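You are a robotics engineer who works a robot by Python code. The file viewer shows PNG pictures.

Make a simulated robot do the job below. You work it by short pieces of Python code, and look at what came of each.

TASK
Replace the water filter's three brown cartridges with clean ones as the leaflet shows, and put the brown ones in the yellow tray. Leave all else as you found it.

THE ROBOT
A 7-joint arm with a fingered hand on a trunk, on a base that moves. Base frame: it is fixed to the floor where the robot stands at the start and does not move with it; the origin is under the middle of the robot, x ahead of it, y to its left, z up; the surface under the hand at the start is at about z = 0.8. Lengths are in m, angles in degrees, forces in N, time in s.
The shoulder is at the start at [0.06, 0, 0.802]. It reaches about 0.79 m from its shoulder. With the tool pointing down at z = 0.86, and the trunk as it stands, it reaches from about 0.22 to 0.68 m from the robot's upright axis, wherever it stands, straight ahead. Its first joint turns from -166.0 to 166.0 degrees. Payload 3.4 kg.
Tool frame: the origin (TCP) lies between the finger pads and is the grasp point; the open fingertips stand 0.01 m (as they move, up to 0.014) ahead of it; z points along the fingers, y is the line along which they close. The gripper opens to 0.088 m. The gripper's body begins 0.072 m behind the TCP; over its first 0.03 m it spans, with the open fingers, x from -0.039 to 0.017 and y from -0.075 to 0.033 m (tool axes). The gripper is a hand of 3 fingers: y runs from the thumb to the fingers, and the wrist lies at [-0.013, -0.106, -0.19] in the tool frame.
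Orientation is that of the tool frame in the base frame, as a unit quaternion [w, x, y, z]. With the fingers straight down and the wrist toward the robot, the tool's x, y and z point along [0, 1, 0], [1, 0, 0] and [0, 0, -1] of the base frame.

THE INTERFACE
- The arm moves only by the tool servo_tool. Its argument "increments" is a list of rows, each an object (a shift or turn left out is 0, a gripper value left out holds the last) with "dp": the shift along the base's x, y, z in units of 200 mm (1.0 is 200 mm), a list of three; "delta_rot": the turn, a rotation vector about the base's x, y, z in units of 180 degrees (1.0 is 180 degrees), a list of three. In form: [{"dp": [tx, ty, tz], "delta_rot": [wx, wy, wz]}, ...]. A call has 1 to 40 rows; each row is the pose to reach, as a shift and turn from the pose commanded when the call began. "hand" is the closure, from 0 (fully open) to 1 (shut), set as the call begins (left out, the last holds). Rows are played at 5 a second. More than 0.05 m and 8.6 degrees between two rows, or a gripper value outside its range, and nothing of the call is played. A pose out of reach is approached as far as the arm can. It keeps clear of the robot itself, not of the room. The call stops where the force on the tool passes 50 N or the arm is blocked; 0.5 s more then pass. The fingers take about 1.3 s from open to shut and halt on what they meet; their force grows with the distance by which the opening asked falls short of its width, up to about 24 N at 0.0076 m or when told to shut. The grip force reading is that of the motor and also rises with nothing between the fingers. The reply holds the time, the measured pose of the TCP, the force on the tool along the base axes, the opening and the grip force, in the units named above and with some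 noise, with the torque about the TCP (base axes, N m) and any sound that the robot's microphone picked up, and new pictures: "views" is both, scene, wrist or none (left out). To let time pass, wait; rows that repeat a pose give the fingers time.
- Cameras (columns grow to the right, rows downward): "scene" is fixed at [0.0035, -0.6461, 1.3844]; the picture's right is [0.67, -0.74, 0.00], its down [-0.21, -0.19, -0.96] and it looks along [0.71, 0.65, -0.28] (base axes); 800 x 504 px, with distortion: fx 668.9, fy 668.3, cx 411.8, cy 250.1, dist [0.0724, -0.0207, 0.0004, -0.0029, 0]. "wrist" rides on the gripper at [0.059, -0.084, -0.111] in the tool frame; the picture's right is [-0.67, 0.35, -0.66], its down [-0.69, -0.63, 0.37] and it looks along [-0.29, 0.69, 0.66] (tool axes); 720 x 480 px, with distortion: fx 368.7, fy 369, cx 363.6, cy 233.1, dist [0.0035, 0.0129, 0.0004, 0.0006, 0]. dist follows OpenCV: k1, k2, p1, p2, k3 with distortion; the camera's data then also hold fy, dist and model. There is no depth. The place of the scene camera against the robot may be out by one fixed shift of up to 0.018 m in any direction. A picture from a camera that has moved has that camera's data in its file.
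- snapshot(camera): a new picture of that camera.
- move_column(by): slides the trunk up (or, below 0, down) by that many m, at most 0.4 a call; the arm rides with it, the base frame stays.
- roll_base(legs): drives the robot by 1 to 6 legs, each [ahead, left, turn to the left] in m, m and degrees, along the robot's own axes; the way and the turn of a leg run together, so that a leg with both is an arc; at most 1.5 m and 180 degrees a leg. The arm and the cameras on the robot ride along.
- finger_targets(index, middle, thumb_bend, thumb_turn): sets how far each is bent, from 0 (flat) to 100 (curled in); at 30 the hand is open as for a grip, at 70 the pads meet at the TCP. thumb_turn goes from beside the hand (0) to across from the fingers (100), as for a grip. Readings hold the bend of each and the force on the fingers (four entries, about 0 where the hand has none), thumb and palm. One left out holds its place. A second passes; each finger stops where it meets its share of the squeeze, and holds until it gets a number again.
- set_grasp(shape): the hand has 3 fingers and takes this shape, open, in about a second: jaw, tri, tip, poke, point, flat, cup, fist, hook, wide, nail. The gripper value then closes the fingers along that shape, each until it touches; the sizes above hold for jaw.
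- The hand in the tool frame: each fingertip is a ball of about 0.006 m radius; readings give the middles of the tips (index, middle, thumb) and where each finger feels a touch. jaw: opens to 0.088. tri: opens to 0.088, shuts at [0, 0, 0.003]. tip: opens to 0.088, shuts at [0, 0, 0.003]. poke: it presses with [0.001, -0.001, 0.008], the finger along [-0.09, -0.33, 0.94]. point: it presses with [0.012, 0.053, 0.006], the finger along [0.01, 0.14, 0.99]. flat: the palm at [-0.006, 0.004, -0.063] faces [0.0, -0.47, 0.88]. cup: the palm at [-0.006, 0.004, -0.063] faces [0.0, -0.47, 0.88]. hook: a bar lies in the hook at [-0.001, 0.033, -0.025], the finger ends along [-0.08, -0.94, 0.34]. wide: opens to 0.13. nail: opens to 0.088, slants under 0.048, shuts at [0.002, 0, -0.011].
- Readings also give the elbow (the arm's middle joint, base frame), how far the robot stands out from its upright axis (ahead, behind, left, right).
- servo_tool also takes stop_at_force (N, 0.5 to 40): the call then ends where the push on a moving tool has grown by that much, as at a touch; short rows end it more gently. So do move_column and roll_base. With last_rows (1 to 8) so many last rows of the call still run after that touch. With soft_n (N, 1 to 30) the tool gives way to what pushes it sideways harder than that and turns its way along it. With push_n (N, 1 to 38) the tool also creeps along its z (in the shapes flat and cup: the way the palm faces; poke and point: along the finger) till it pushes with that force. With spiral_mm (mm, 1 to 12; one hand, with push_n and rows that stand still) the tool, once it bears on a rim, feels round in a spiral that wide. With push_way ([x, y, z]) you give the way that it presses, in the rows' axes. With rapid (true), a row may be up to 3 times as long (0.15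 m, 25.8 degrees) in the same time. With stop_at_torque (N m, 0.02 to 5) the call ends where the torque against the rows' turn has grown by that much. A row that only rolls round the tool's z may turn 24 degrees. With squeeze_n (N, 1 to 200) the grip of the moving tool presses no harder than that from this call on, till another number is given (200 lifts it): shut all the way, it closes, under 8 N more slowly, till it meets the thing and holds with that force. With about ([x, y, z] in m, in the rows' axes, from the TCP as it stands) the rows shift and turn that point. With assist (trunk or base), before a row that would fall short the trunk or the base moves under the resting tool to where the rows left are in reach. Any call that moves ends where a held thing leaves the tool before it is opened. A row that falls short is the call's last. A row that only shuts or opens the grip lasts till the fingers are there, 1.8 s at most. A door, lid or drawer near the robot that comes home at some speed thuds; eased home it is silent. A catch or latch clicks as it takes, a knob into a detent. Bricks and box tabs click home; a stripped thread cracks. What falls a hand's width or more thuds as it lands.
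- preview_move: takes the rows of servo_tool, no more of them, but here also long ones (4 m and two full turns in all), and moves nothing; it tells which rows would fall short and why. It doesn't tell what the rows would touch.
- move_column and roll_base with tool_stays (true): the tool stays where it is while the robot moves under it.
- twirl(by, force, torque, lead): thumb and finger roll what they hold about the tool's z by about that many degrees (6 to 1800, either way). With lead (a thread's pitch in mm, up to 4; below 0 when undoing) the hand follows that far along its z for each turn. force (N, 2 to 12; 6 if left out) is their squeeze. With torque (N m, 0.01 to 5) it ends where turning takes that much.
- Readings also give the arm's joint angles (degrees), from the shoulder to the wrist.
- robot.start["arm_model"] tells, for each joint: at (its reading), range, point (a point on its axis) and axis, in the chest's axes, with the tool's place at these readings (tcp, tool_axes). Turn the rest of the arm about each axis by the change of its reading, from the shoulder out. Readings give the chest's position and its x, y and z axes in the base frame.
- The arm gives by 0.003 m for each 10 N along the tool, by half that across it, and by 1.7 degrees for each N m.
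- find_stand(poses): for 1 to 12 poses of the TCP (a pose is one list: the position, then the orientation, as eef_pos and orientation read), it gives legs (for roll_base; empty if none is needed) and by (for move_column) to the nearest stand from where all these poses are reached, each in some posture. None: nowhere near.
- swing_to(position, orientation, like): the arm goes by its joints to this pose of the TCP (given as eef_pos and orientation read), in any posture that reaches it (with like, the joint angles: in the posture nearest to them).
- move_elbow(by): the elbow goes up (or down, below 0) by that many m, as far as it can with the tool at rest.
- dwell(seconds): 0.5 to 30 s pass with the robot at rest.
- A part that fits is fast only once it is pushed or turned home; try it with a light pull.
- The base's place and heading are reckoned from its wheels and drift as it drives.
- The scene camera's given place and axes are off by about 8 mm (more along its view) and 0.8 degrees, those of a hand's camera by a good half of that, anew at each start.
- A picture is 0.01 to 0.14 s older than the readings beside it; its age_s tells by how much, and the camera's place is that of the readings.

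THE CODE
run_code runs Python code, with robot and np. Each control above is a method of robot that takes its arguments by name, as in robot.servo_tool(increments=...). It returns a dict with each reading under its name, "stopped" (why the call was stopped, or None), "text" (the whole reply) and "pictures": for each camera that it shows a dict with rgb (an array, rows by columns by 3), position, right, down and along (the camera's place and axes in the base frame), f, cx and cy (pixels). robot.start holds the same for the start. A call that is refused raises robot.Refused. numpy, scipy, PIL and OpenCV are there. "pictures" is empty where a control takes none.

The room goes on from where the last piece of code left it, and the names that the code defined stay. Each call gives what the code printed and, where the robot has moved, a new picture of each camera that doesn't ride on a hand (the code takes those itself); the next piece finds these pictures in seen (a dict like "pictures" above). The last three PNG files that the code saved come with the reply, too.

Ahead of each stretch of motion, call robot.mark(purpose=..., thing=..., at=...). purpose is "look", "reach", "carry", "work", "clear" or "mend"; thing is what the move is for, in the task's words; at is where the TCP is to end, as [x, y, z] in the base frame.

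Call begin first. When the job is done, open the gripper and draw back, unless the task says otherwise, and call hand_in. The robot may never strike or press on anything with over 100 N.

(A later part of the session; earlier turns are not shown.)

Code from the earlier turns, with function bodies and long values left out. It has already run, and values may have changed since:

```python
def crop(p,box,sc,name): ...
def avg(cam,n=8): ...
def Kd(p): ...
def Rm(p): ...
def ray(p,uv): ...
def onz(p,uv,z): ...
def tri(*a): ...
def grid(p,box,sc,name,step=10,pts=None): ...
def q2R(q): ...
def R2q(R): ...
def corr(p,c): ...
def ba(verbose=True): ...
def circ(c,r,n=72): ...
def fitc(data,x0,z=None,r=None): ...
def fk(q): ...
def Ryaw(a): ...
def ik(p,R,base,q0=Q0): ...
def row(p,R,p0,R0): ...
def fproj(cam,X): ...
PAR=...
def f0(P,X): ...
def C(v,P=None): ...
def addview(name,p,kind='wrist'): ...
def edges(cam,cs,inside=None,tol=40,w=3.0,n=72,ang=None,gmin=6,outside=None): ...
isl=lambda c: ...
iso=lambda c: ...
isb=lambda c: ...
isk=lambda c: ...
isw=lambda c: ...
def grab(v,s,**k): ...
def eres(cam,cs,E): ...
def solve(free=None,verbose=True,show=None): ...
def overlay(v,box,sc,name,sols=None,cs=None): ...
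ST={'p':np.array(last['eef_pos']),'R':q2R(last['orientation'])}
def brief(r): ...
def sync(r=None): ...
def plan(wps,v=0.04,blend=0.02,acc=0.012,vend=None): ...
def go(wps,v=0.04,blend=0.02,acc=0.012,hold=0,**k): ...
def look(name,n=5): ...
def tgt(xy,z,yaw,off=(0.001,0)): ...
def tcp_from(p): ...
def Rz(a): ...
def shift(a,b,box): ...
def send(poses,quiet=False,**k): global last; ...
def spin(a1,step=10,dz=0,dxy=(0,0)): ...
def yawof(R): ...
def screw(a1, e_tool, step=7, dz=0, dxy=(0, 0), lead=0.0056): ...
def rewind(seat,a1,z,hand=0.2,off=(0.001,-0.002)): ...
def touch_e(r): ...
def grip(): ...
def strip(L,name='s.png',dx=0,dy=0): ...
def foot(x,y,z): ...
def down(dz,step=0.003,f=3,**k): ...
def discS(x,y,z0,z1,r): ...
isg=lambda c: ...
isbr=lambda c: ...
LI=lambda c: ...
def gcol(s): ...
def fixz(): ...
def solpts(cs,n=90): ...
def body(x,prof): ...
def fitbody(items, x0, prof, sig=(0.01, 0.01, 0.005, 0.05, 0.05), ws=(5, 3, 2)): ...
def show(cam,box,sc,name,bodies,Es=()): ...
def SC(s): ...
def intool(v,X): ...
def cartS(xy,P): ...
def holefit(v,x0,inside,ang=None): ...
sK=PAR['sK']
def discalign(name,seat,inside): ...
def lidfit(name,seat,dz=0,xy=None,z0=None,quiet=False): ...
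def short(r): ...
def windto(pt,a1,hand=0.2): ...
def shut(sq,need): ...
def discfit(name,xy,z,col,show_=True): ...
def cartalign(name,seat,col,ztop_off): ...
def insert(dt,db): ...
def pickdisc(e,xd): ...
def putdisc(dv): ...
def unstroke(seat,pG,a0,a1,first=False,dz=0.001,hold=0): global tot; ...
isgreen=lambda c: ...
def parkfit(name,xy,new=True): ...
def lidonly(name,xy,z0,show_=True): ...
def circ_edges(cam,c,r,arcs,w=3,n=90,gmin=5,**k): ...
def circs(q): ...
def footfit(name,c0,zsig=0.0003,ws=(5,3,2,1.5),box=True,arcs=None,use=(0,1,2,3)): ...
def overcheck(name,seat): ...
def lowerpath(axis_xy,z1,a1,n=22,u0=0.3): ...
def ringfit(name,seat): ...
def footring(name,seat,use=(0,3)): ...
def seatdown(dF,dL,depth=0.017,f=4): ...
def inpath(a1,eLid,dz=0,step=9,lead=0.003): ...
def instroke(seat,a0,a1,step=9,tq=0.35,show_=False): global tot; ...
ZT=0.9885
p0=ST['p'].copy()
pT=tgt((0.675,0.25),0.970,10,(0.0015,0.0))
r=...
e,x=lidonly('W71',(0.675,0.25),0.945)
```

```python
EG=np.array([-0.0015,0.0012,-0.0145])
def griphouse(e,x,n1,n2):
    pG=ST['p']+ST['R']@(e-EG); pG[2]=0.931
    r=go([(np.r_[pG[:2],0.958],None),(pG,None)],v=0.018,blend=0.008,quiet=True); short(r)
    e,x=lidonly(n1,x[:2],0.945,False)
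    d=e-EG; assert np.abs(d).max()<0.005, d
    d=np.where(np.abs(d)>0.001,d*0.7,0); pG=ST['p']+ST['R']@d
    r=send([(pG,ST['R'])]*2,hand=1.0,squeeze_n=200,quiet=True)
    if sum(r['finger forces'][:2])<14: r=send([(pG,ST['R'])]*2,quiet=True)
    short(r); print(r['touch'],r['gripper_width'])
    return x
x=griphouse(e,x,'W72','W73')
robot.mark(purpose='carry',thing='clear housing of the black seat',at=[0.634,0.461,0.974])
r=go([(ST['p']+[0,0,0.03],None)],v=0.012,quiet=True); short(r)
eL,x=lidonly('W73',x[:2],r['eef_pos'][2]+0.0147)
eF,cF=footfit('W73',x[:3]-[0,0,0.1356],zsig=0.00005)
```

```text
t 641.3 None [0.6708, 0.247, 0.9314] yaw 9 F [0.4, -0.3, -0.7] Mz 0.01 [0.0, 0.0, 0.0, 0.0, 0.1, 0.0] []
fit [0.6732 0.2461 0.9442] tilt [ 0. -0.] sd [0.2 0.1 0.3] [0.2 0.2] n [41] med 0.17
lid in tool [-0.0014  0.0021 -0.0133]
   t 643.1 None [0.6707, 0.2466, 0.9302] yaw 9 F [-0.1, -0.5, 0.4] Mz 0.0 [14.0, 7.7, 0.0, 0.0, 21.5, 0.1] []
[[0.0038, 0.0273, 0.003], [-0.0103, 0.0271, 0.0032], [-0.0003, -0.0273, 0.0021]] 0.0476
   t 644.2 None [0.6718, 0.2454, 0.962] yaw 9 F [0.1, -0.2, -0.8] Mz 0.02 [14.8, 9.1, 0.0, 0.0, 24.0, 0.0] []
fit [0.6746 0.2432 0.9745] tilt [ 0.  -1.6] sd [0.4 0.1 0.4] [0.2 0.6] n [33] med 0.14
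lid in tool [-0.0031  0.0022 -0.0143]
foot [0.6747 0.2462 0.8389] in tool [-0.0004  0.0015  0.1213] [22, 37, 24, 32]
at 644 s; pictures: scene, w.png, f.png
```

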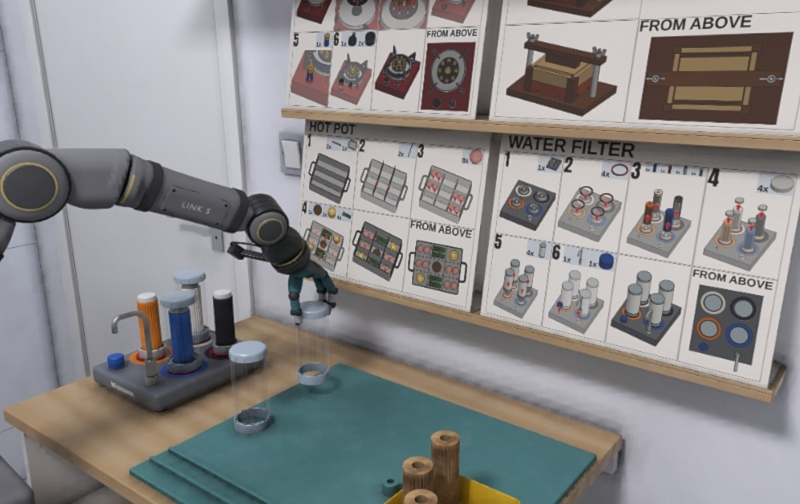

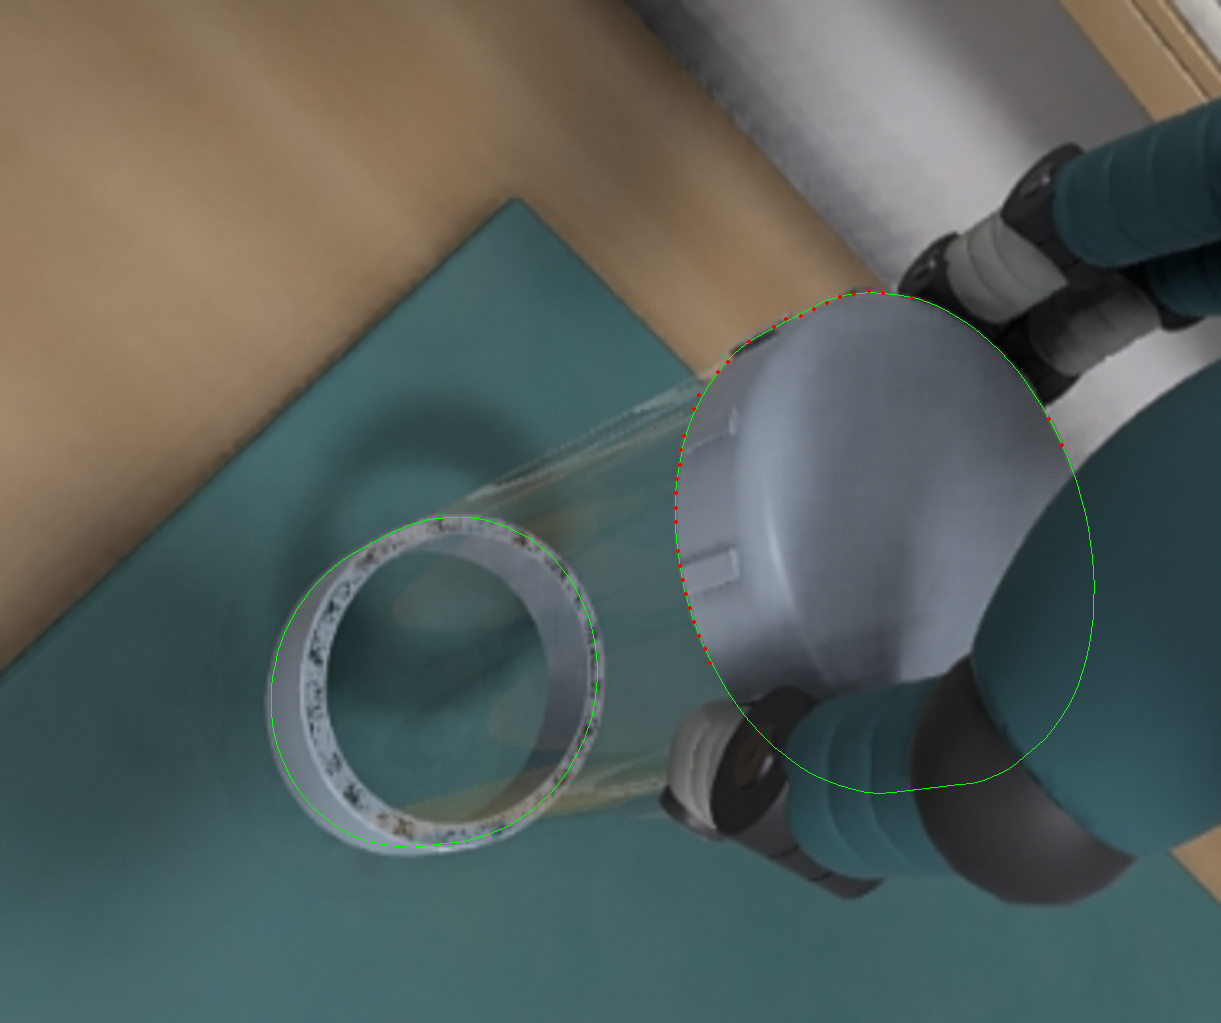

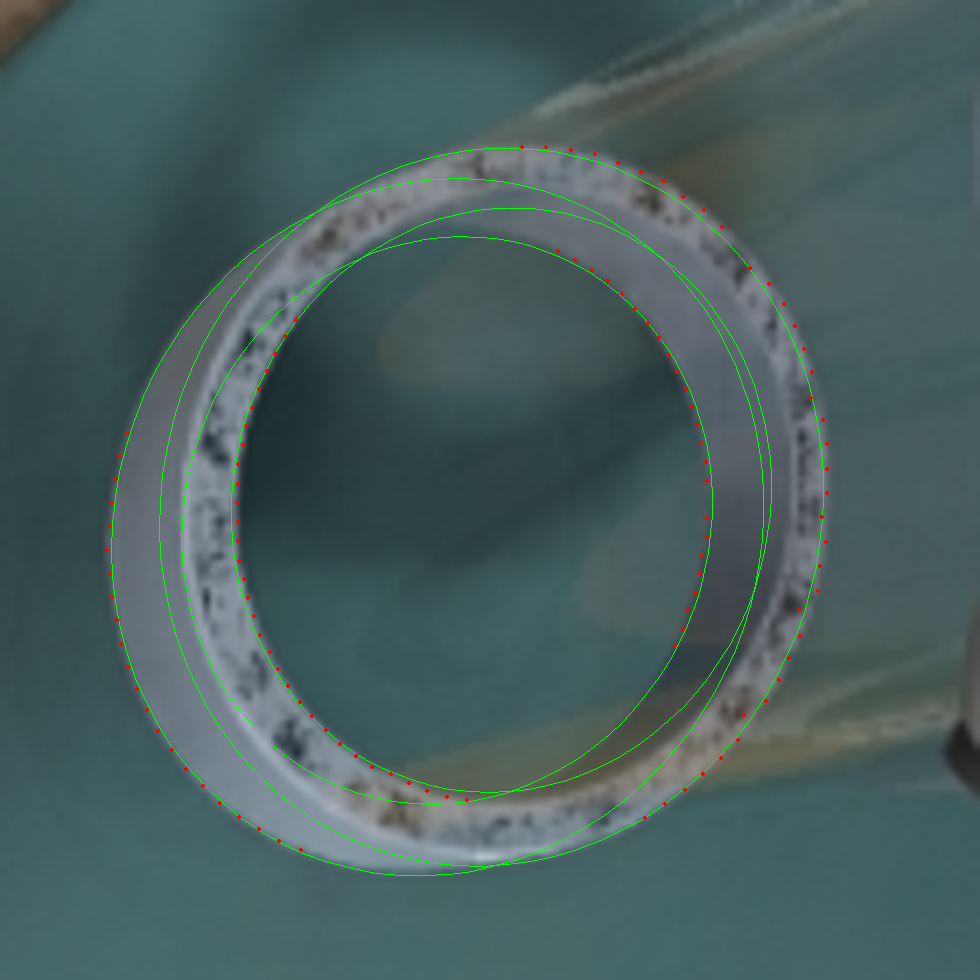

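```python
eH=(eF[:2]*2+eL[:2])/3
p0=ST['p'].copy(); pT=tgt(sK,1.097,35,-eH)
wps=[(p0+[-0.002,0.01,0.08],12,0.035),(np.r_[p0[0]-0.015,p0[1]+0.09,1.108],22,0.04),(np.r_[pT[:2]+[0.002,-0.015],1.108],34,0.035),(pT,35,0.015)]
ps=plan(wps,blend=0.025)
pv=robot.preview_move(increments=[row(p,R,ST['p'],ST['R']) for p,R in ps]); print(pv['text'][:100],len(ps))
print(np.array([p for p,R in ps]).round(3))
if 'every row' in pv['text']:
    r=send(ps+[ps[-1]],quiet=True); short(r)
    c=overcheck('W74','K')
```

```text
every row is in reach
fingertips at the last pose, as now bent (base frame): [[0.654, 0.483, 1.095], 12
[[0.672 0.247 0.971]
 [0.671 0.25  0.992]
 [0.67  0.254 1.022]
 [0.668 0.268 1.05 ]
 [0.663 0.296 1.074]
 [0.659 0.324 1.098]
 [0.653 0.353 1.108]
 [0.646 0.385 1.108]
 [0.64  0.416 1.108]
 [0.635 0.439 1.107]
 [0.633 0.453 1.102]
 [0.632 0.462 1.097]]
   t 647.7 None [0.6313, 0.4599, 1.0981] yaw 35 F [0.8, 0.5, -1.1] Mz 0.01 [14.2, 10.1, 0.0, 0.1, 24.3, 0.1] []
foot-seat [ 1.3 -1. ] foot z 0.9765 lid-seat [ 3.  -3.7]
at 648 s; pictures: scene, w.png, s.png
```

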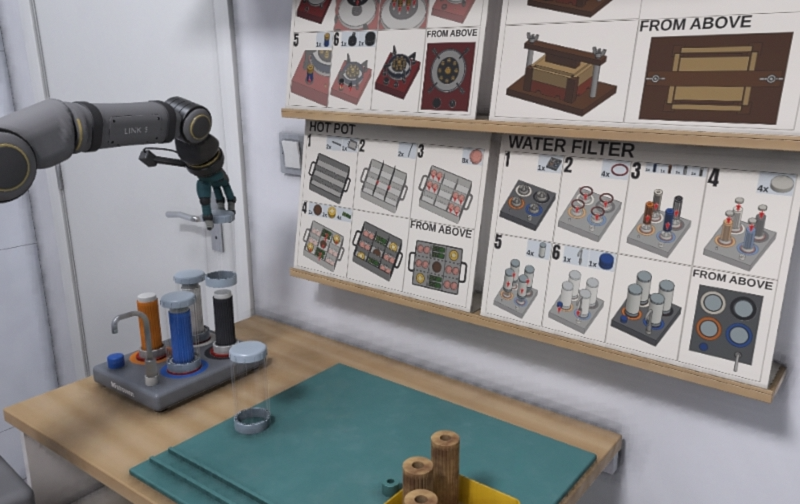

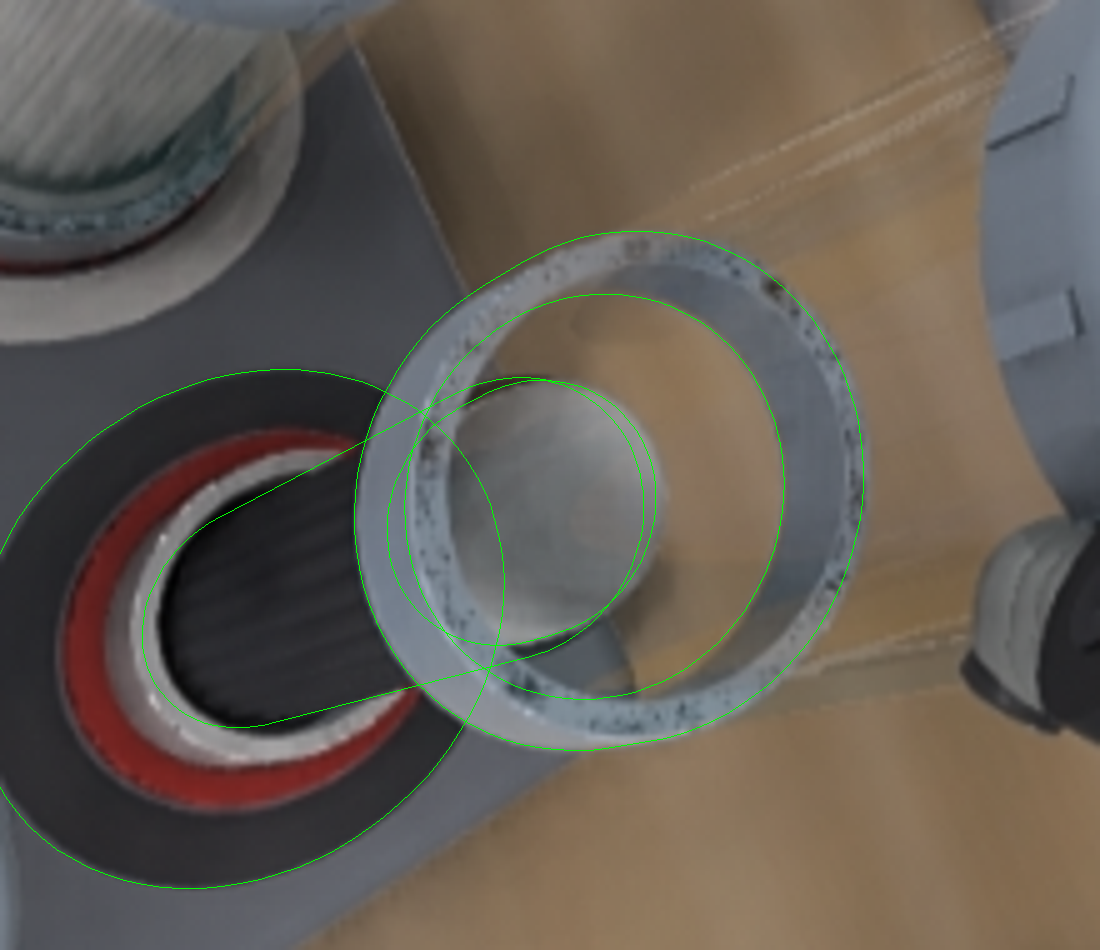

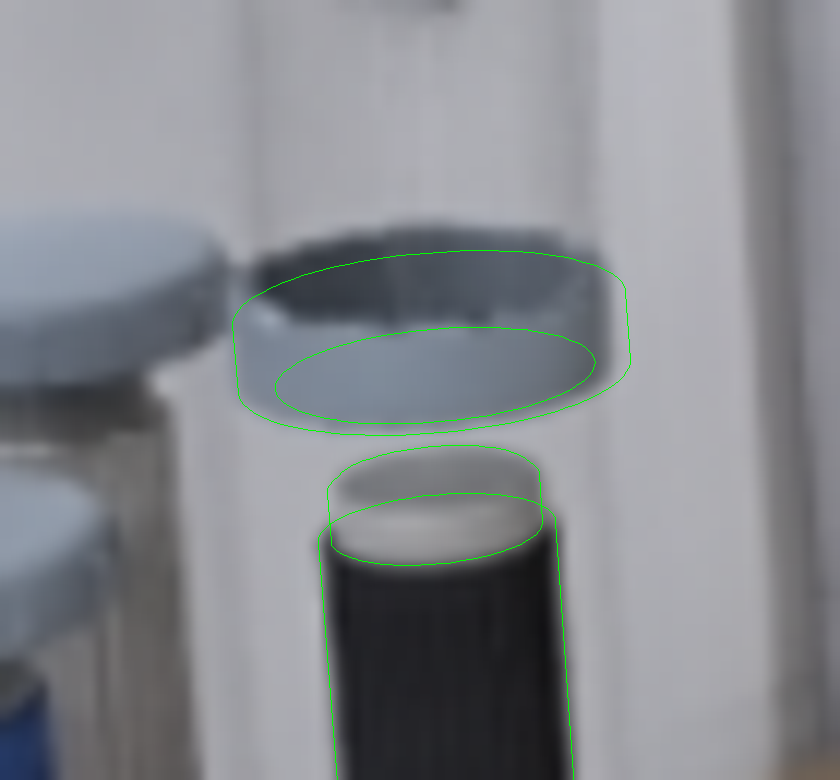

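```python
ps=lowerpath(np.array(sK[:2])+[-0.0003,0.0008],0.985,77)
pv=robot.preview_move(increments=[row(p,R,ST['p'],ST['R']) for p,R in ps]); print(pv['text'][:100])
if 'every row' in pv['text']:
    r=send(ps,stop_at_force=4,quiet=True); short(r); print(r['joint angles'])
    look('W75',4); dF,dL=footring('W75','K')
```

```text
every row is in reach
fingertips at the last pose, as now bent (base frame): [[0.634, 0.491, 0.983],
   t 652.5 None [0.6332, 0.4592, 0.9853] yaw 76 F [0.1, 0.0, -0.6] Mz -0.01 [14.3, 10.5, 0.0, 0.0, 24.4, 0.0] []
[6.1, 47.7, 24.3, 55.2, 18.1, 65.1, -72.8]
foot [0.6355 0.4609 0.8645] in tool [-0.0026  0.0016  0.1213] [29, 32]
fit [0.6346 0.4626 0.8393] tilt [ 0. -0.] sd [0.1 0.1 0.4] [0.1 0.1] n [70] med 0.07
fit [0.6359 0.4609 1.0002] tilt [ 0. -0.] sd [0.1 0.2 0.3] [0.2 0.2] n [39] med 0.1
foot-ring [ 0.9 -1.7 25.2] lid-ring [  1.3  -1.8 160.9] lid in tool [-0.0029  0.0023 -0.0144]
at 653 s; pictures: scene, f.png, w.png
```

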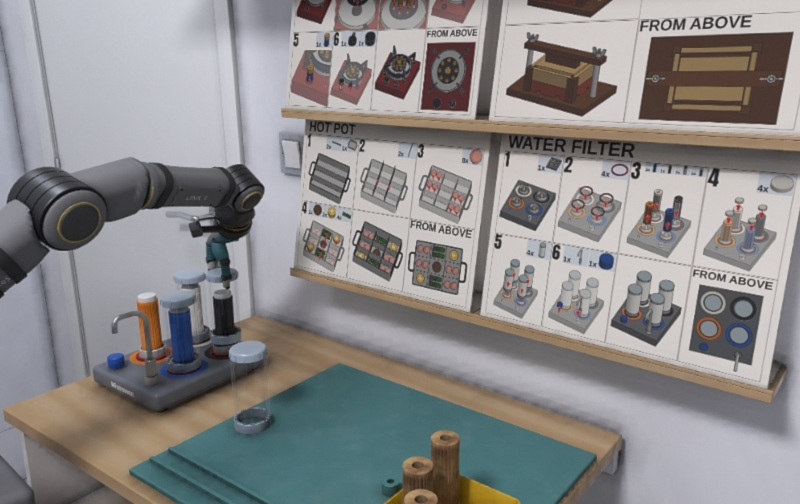

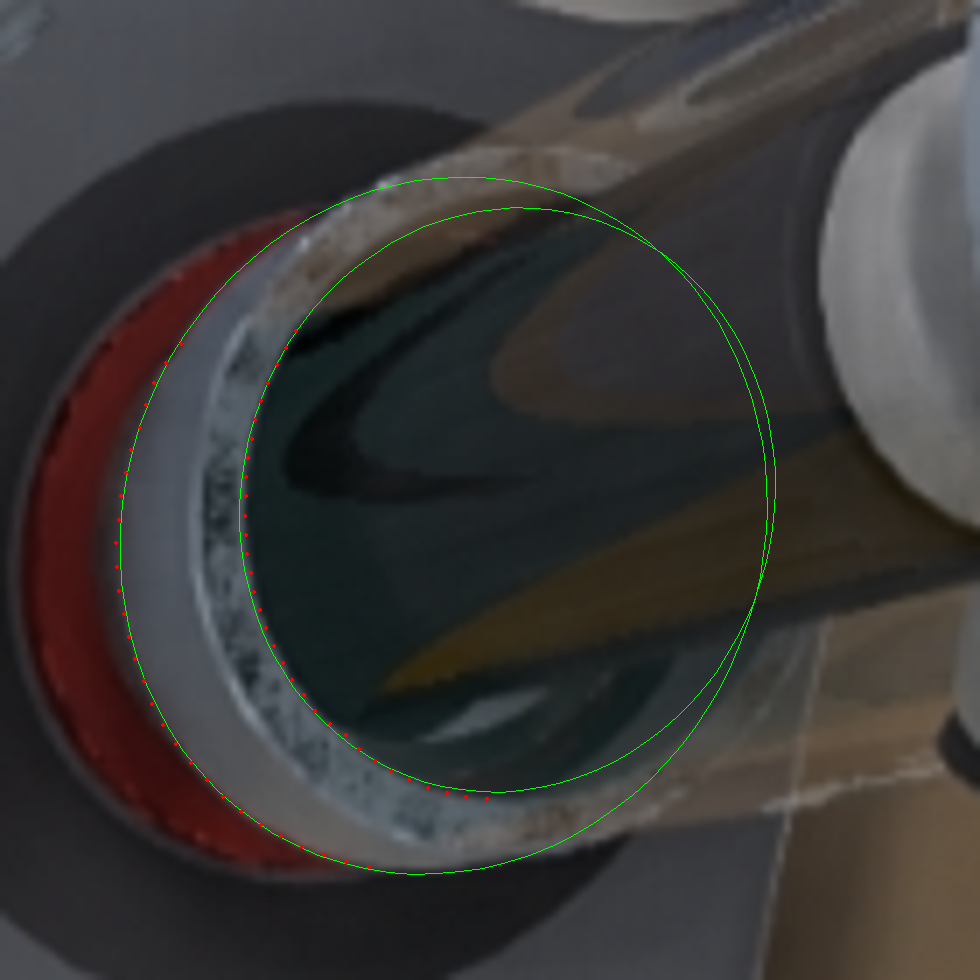

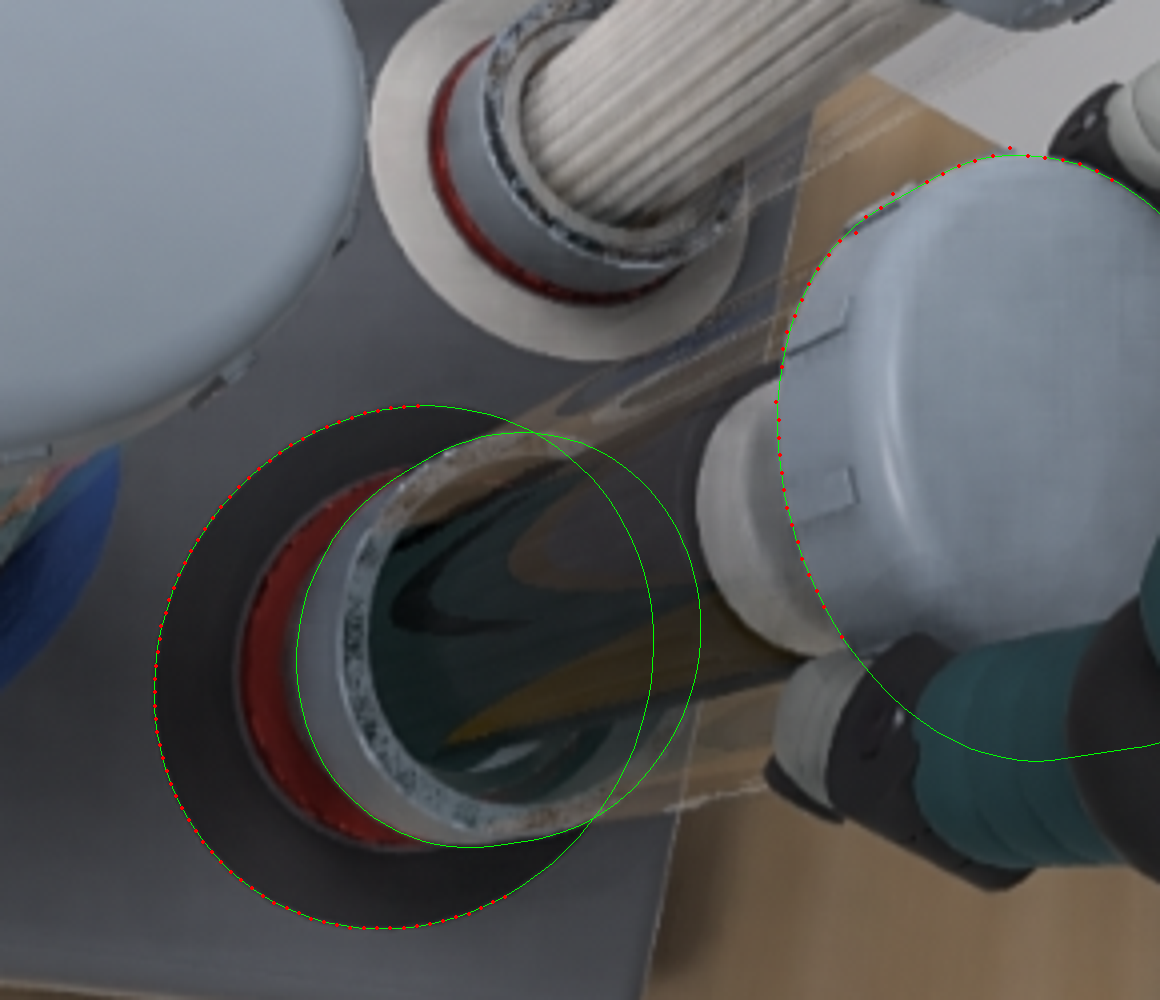

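```python
r=seatdown(dF,dL,depth=0.018)
look('W76',4); dF,dL=footring('W76','K')
```

```text
tilt 0.17
   t 655.4 stopped in row 12: the force on the tool changed by as much as was asked; the commanded pose now lies on the row's line, as far along as the tool got [0.6309, 0.4622, 0.9726] yaw 76 F [-2.5, -0.1, -0.4] Mz 0.05 [14.5, 10.2, 0.1, 0.1, 24.6, 0.0] []
[0.04, 0.04, 0.05]
foot [0.6346 0.463  0.8511] in tool [-0.0034  0.0015  0.1213] [29, 29]
fit [0.6337 0.4623 0.839 ] tilt [ 0. -0.] sd [0.1 0.1 0.2] [0.1 0.1] n [70] med 0.06
fit [0.6337 0.4625 0.9871] tilt [ 0. -0.] sd [0.2 0.3 0.5] [0.2 0.2] n [39] med 0.14
foot-ring [ 0.9  0.7 12.1] lid-ring [ -0.    0.2 148.1] lid in tool [-0.0025  0.0018 -0.0147]
at 655 s; pictures: scene, f.png, w.png
```

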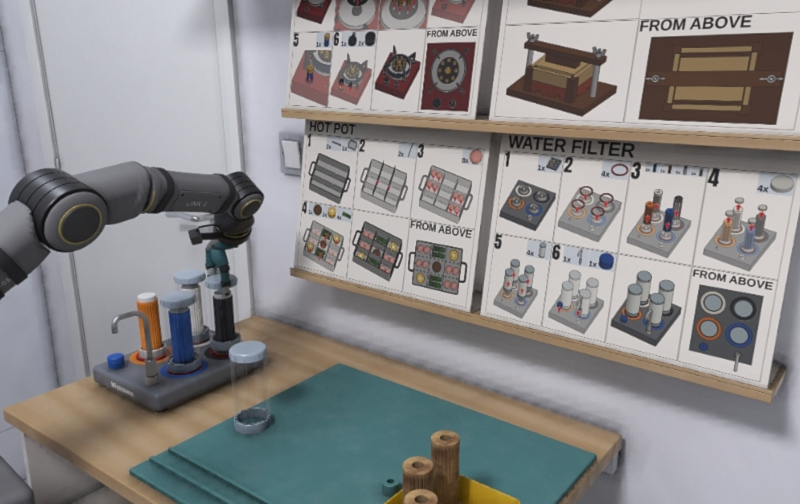

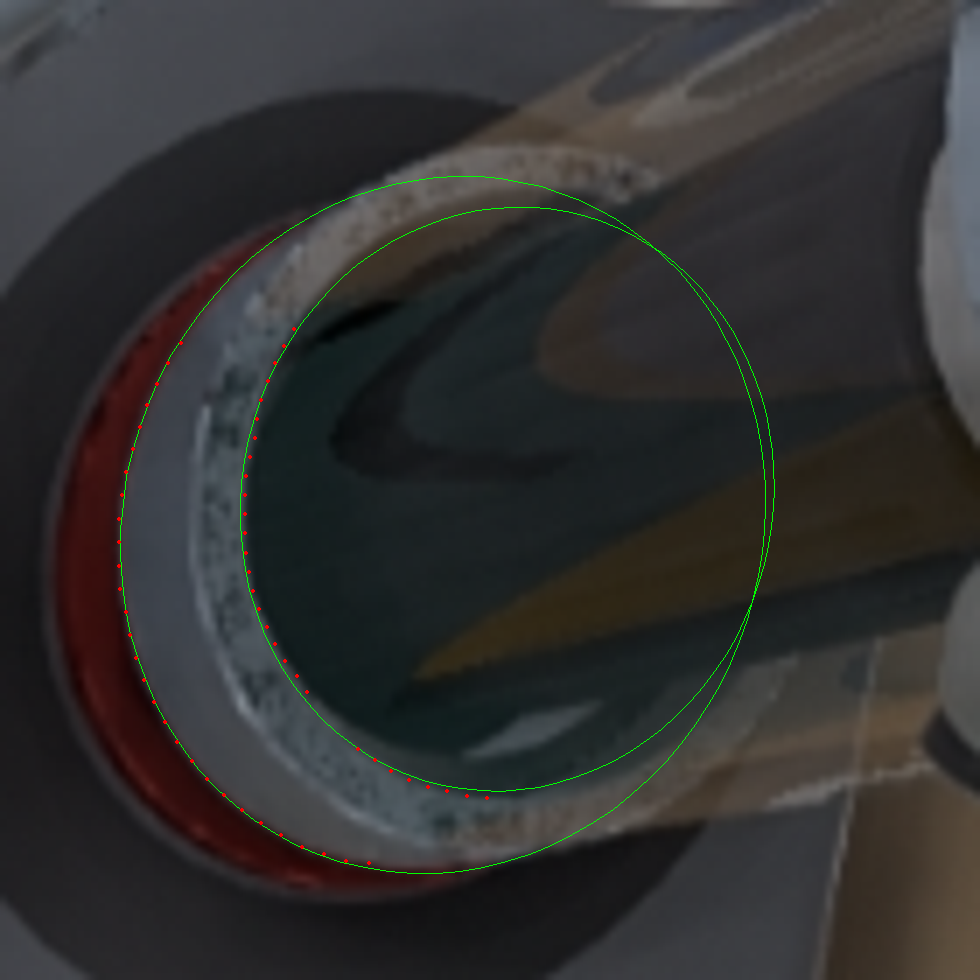

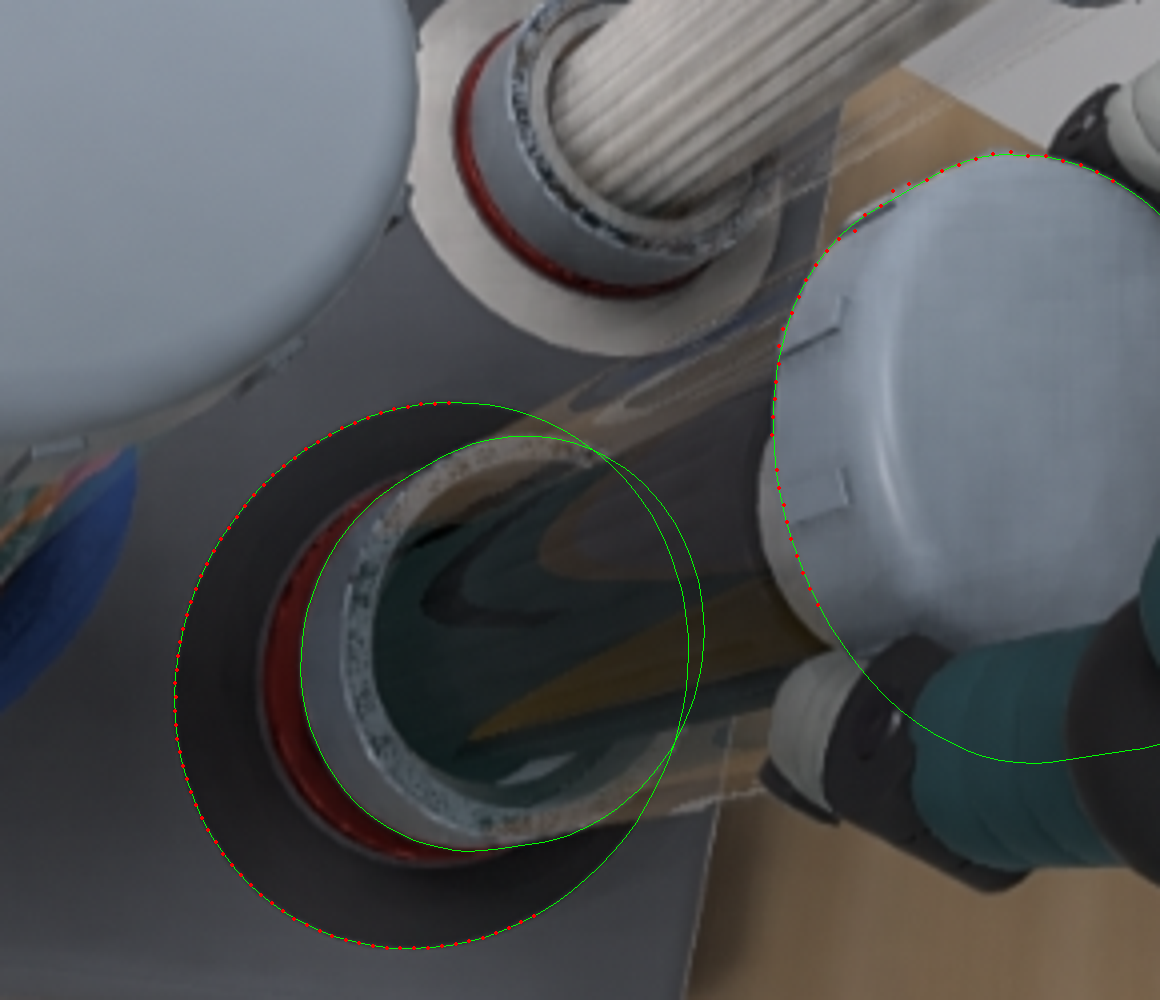

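```python
robot.mark(purpose='work',thing='clear housing of the black seat',at=[0.634,0.461,0.9645])
tot=0; a0=yawof(ST['R'])
r=send(inpath(-52,np.array([-0.0025,0.002,-0.0146]),dz=-0.0005),stop_at_torque=0.35,quiet=True); short(r); print(r['moment'])
tot+=a0-yawof(q2R(r['orientation']))
look('W77',4); dF,dL=footring('W77','K')
```

```text
t 659.5 None [0.634, 0.4655, 0.9724] yaw -53 F [-1.7, -6.3, -2.8] Mz 0.04 [16.2, 11.2, 0.1, 0.1, 23.6, 0.0] []
[-0.04, -0.02, 0.04]
foot [0.6339 0.4595 0.8511] in tool [-0.005   0.002   0.1213] [17, 25]
fit [0.6335 0.4609 0.8398] tilt [-0. -0.] sd [0.1 0.1 0.4] [0.1 0.1] n [33] med 0.07
fit [0.6337 0.461  0.9869] tilt [-0.  0.] sd [0.1 0.3 0.4] [0.2 0.2] n [31] med 0.17
foot-ring [ 0.4 -1.4 11.3] lid-ring [  0.2   0.  147. ] lid in tool [-0.004   0.0022 -0.0145]
at 659 s; pictures: scene, f.png, w.png
```

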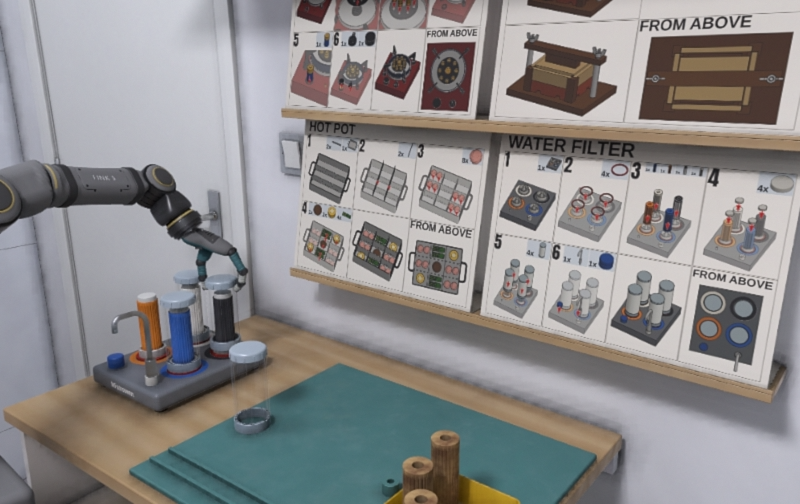

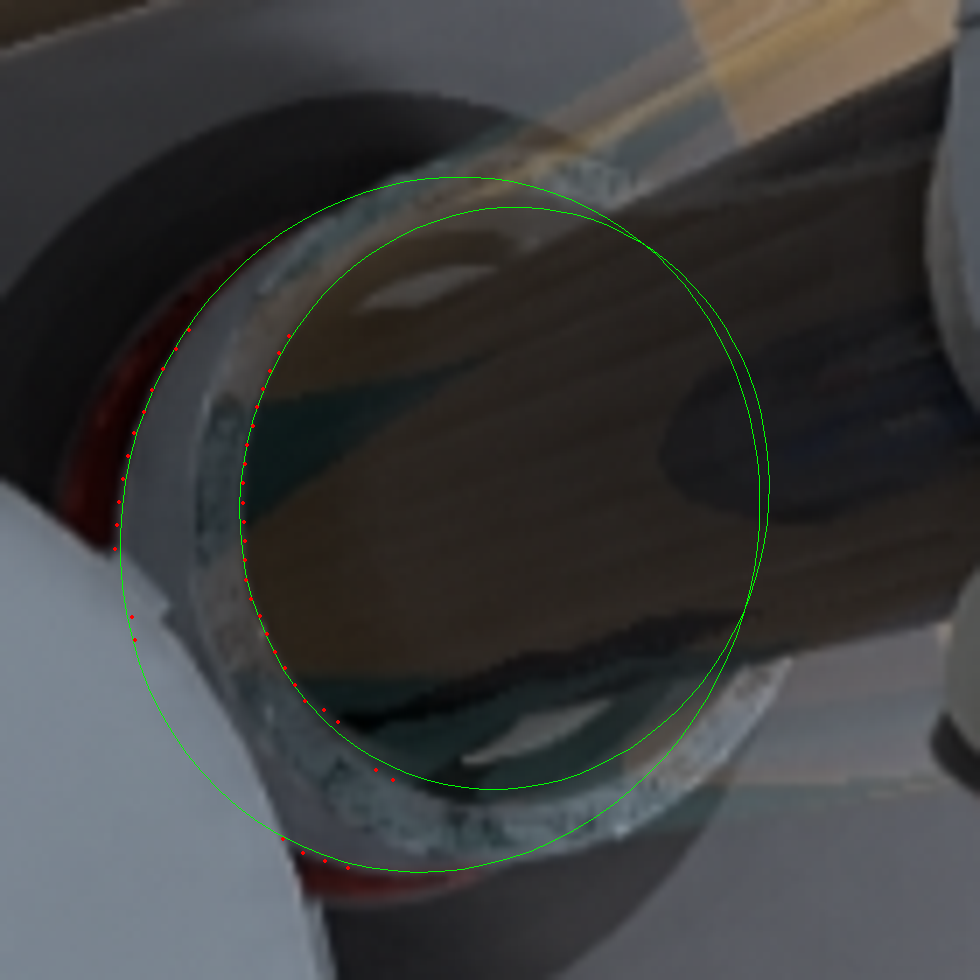

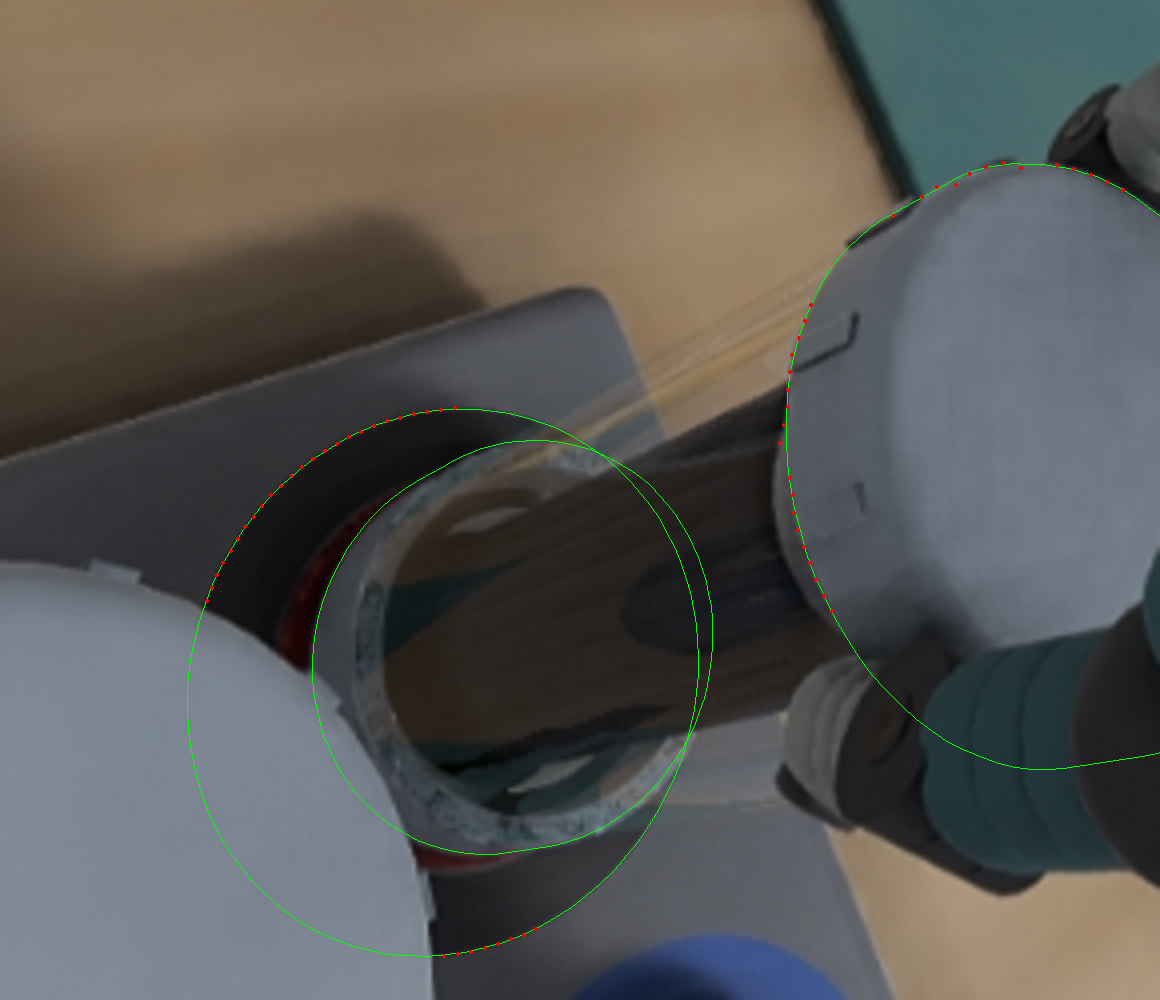

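```python
def instroke(seat,a0,a1,step=9,tq=0.35,dxy=(0,0)):
    global tot
    zl=ZT-0.003*tot/360
    windto(tgt(PAR['s'+seat],zl-0.0145,a0,(0.0012,-0.0005)),a0)
    r=shut(200,14)
    e,x=lidfit('Wx',seat,z0=zl,quiet=True)
    ee=np.r_[np.clip(e[:2],-0.003,0.003)*0.8,-0.0145]
    ps=inpath(a1,ee,step=step); n=len(ps)
    ps=[(p+np.r_[dxy,0]*(i+1)/n,R) for i,(p,R) in enumerate(ps)]
    r=send(ps,stop_at_torque=tq,quiet=True); short(r)
    tot+=a0-yawof(q2R(r['orientation'])); print('tot',round(tot))
    return r
ZT=0.9882
for i in range(3):
    r=instroke('K',80,-52,dxy=(-0.0003,-0.001))
    if r['stopped']: break
look('W78',4); dF,dL=footring('W78','K')
```

```text
t 664.0 None [0.6314, 0.461, 0.9737] yaw 80 F [-0.4, -0.5, 0.2] Mz 0.0 [0.0, 0.1, 0.1, 0.0, 0.0, 0.1] []
   t 665.8 None [0.6314, 0.4609, 0.9732] yaw 79 F [-0.12, 0.43, 0.2] Mz -0.03 [15.3, 8.6, 0.0, 0.0, 23.9, 0.0] []
fit [0.6327 0.4621 0.9868] tilt [-0.   0.1] sd [0.2 0.3 0.5] [0.3 0.3] n [45] med 0.15
lid in tool [-0.0006  0.0025 -0.0141]
   t 670.0 None [0.6309, 0.4638, 0.9733] yaw -53 F [-1.4, -3.8, -0.5] Mz 0.07 [16.8, 9.9, 0.1, 0.0, 23.1, 0.0] []
tot 262
   t 674.1 None [0.6318, 0.4608, 0.9722] yaw 79 F [0.6, -0.2, 0.4] Mz 0.0 [0.0, 0.0, 0.0, 0.1, 0.0, 0.0] []
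   t 676.6 None [0.6337, 0.4603, 0.9711] yaw 79 F [0.0, 0.01, -0.06] Mz -0.01 [15.2, 7.3, 0.0, 0.0, 24.1, 0.0] []
fit [0.6338 0.4622 0.9861] tilt [-0.1  0.1] sd [0.2 0.4 0.5] [0.3 0.3] n [45] med 0.19
lid in tool [-0.0002  0.0024 -0.0147]
   t 681.0 None [0.6324, 0.4641, 0.9706] yaw -53 F [-2.5, -4.2, -0.7] Mz 0.03 [16.8, 8.9, 0.1, 0.0, 23.3, 0.0] []
tot 395
   t 686.0 None [0.633, 0.4612, 0.9735] yaw 80 F [-0.2, 0.3, -0.7] Mz 0.0 [0.0, 0.0, 0.0, 0.0, 0.0, 0.0] []
   t 687.5 None [0.633, 0.4606, 0.9717] yaw 79 F [0.16, 0.33, 0.03] Mz 0.01 [15.3, 7.8, 0.0, 0.1, 23.3, 0.0] []
fit [0.6324 0.4623 0.9843] tilt [-0.   0.2] sd [0.2 0.4 0.5] [0.3 0.4] n [48] med 0.24
lid in tool [ 0.0005  0.0013 -0.0139]
   t 692.2 None [0.6316, 0.4633, 0.971] yaw -52 F [0.6, 1.2, 0.5] Mz 0.02 [16.9, 8.7, 0.0, 0.0, 24.7, 0.0] []
tot 527
foot [0.6348 0.4609 0.8484] in tool [-0.0002  0.004   0.1213] [12, 26]
fit [0.6326 0.4628 0.839 ] tilt [-0.  0.] sd [0.1 0.1 0.3] [0.1 0.1] n [35] med 0.08
fit [0.6308 0.4616 0.9841] tilt [-0.  0.] sd [0.2 0.4 0.4] [0.2 0.2] n [15] med 0.27
foot-ring [ 2.2 -1.9  9.4] lid-ring [ -1.8  -1.2 145.1] lid in tool [-0.0021  0.0019 -0.0144]
at 692 s; pictures: scene, f.png, w.png
```

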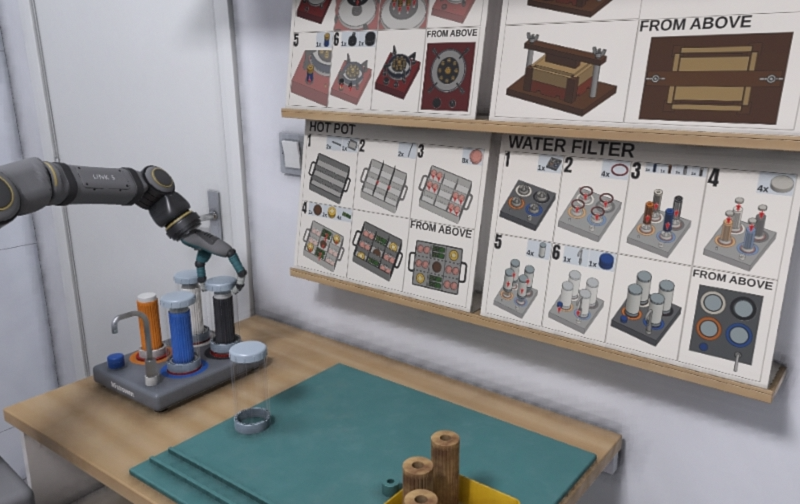

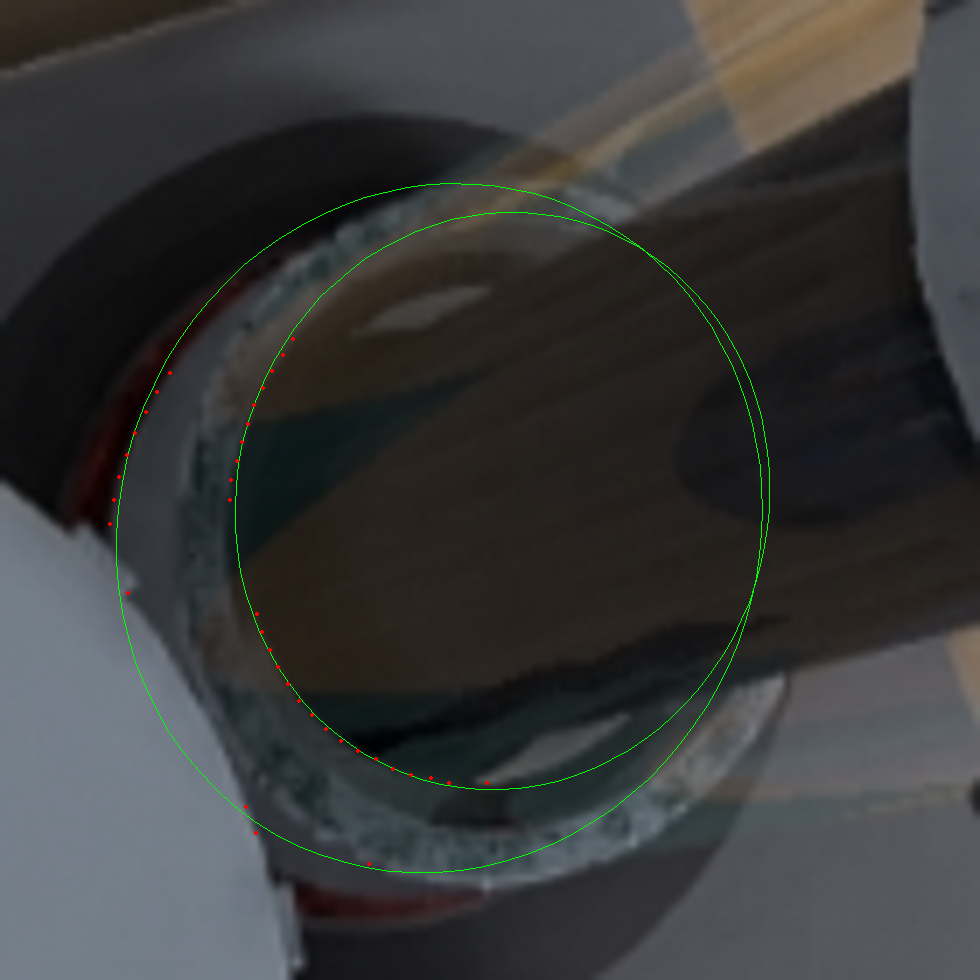

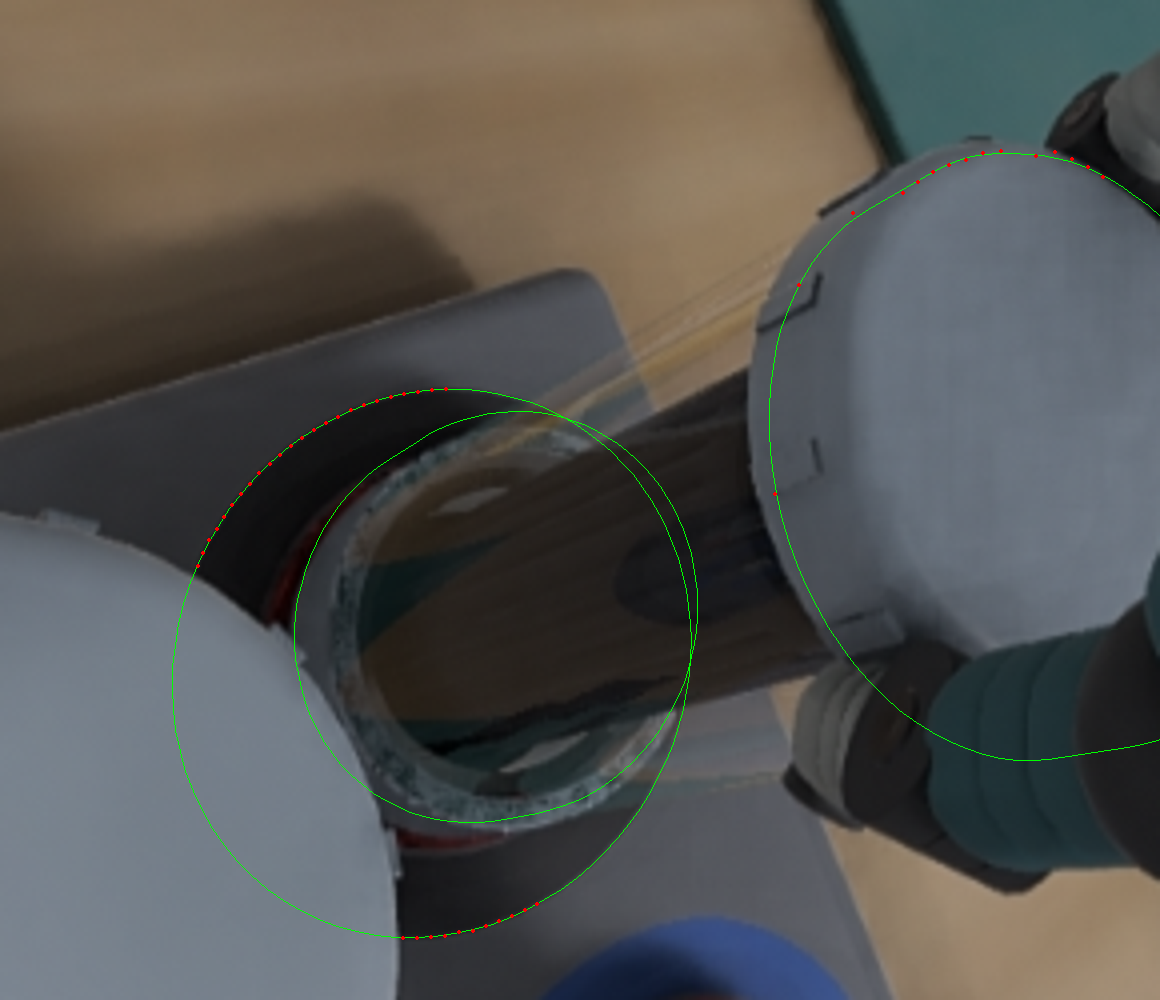

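```python
for i in range(3):
    r=instroke('K',80,-52,dxy=(-0.0003,-0.001))
    if r['stopped']: break
```

```text
t 697.0 None [0.634, 0.4603, 0.9712] yaw 79 F [-0.4, -0.1, -0.5] Mz 0.02 [0.0, 0.0, 0.1, 0.0, 0.0, 0.0] []
   t 698.9 None [0.6316, 0.4601, 0.9696] yaw 79 F [-0.02, 0.12, -0.22] Mz 0.03 [15.8, 9.0, 0.0, 0.0, 24.4, 0.0] []
fit [0.6339 0.4626 0.9831] tilt [-0.   0.1] sd [0.2 0.3 0.5] [0.3 0.3] n [48] med 0.15
lid in tool [-0.0002  0.0015 -0.0139]
   t 703.2 None [0.631, 0.4627, 0.9698] yaw -53 F [1.6, -1.6, -0.5] Mz 0.05 [16.9, 10.4, 0.0, 0.0, 24.2, 0.0] []
tot 660
   t 707.2 None [0.6325, 0.4617, 0.9685] yaw 79 F [0.8, -0.6, 0.5] Mz -0.01 [0.0, 0.1, 0.1, 0.0, 0.0, 0.0] []
   t 709.0 None [0.6324, 0.4621, 0.9681] yaw 79 F [-0.13, 0.41, 0.07] Mz -0.01 [14.2, 9.3, 0.0, 0.0, 21.9, 0.0] []
fit [0.6341 0.4627 0.9832] tilt [-0.  0.] sd [0.2 0.3 0.5] [0.3 0.3] n [44] med 0.13
lid in tool [-0.0009  0.0019 -0.0135]
   t 713.3 None [0.6337, 0.4626, 0.9688] yaw -52 F [0.7, -1.5, 1.5] Mz 0.05 [14.9, 10.7, 0.0, 0.0, 22.7, 0.1] []
tot 792
   t 717.3 None [0.6328, 0.4613, 0.9676] yaw 79 F [0.8, 0.0, 0.7] Mz 0.01 [0.1, 0.0, 0.0, 0.1, 0.0, 0.0] []
   t 719.1 None [0.6329, 0.4613, 0.9672] yaw 79 F [-0.24, 1.03, 0.12] Mz 0.03 [14.4, 8.6, 0.1, 0.0, 22.3, 0.0] []
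fit [0.6337 0.463  0.9807] tilt [-0.   0.1] sd [0.2 0.3 0.4] [0.3 0.3] n [51] med 0.15
lid in tool [-0.0002  0.0016 -0.0149]
   t 723.6 None [0.6327, 0.4634, 0.9667] yaw -53 F [2.2, -1.3, -0.1] Mz 0.04 [17.9, 10.5, 0.1, 0.0, 22.0, 0.1] []
tot 925
at 724 s; pictures: scene
```

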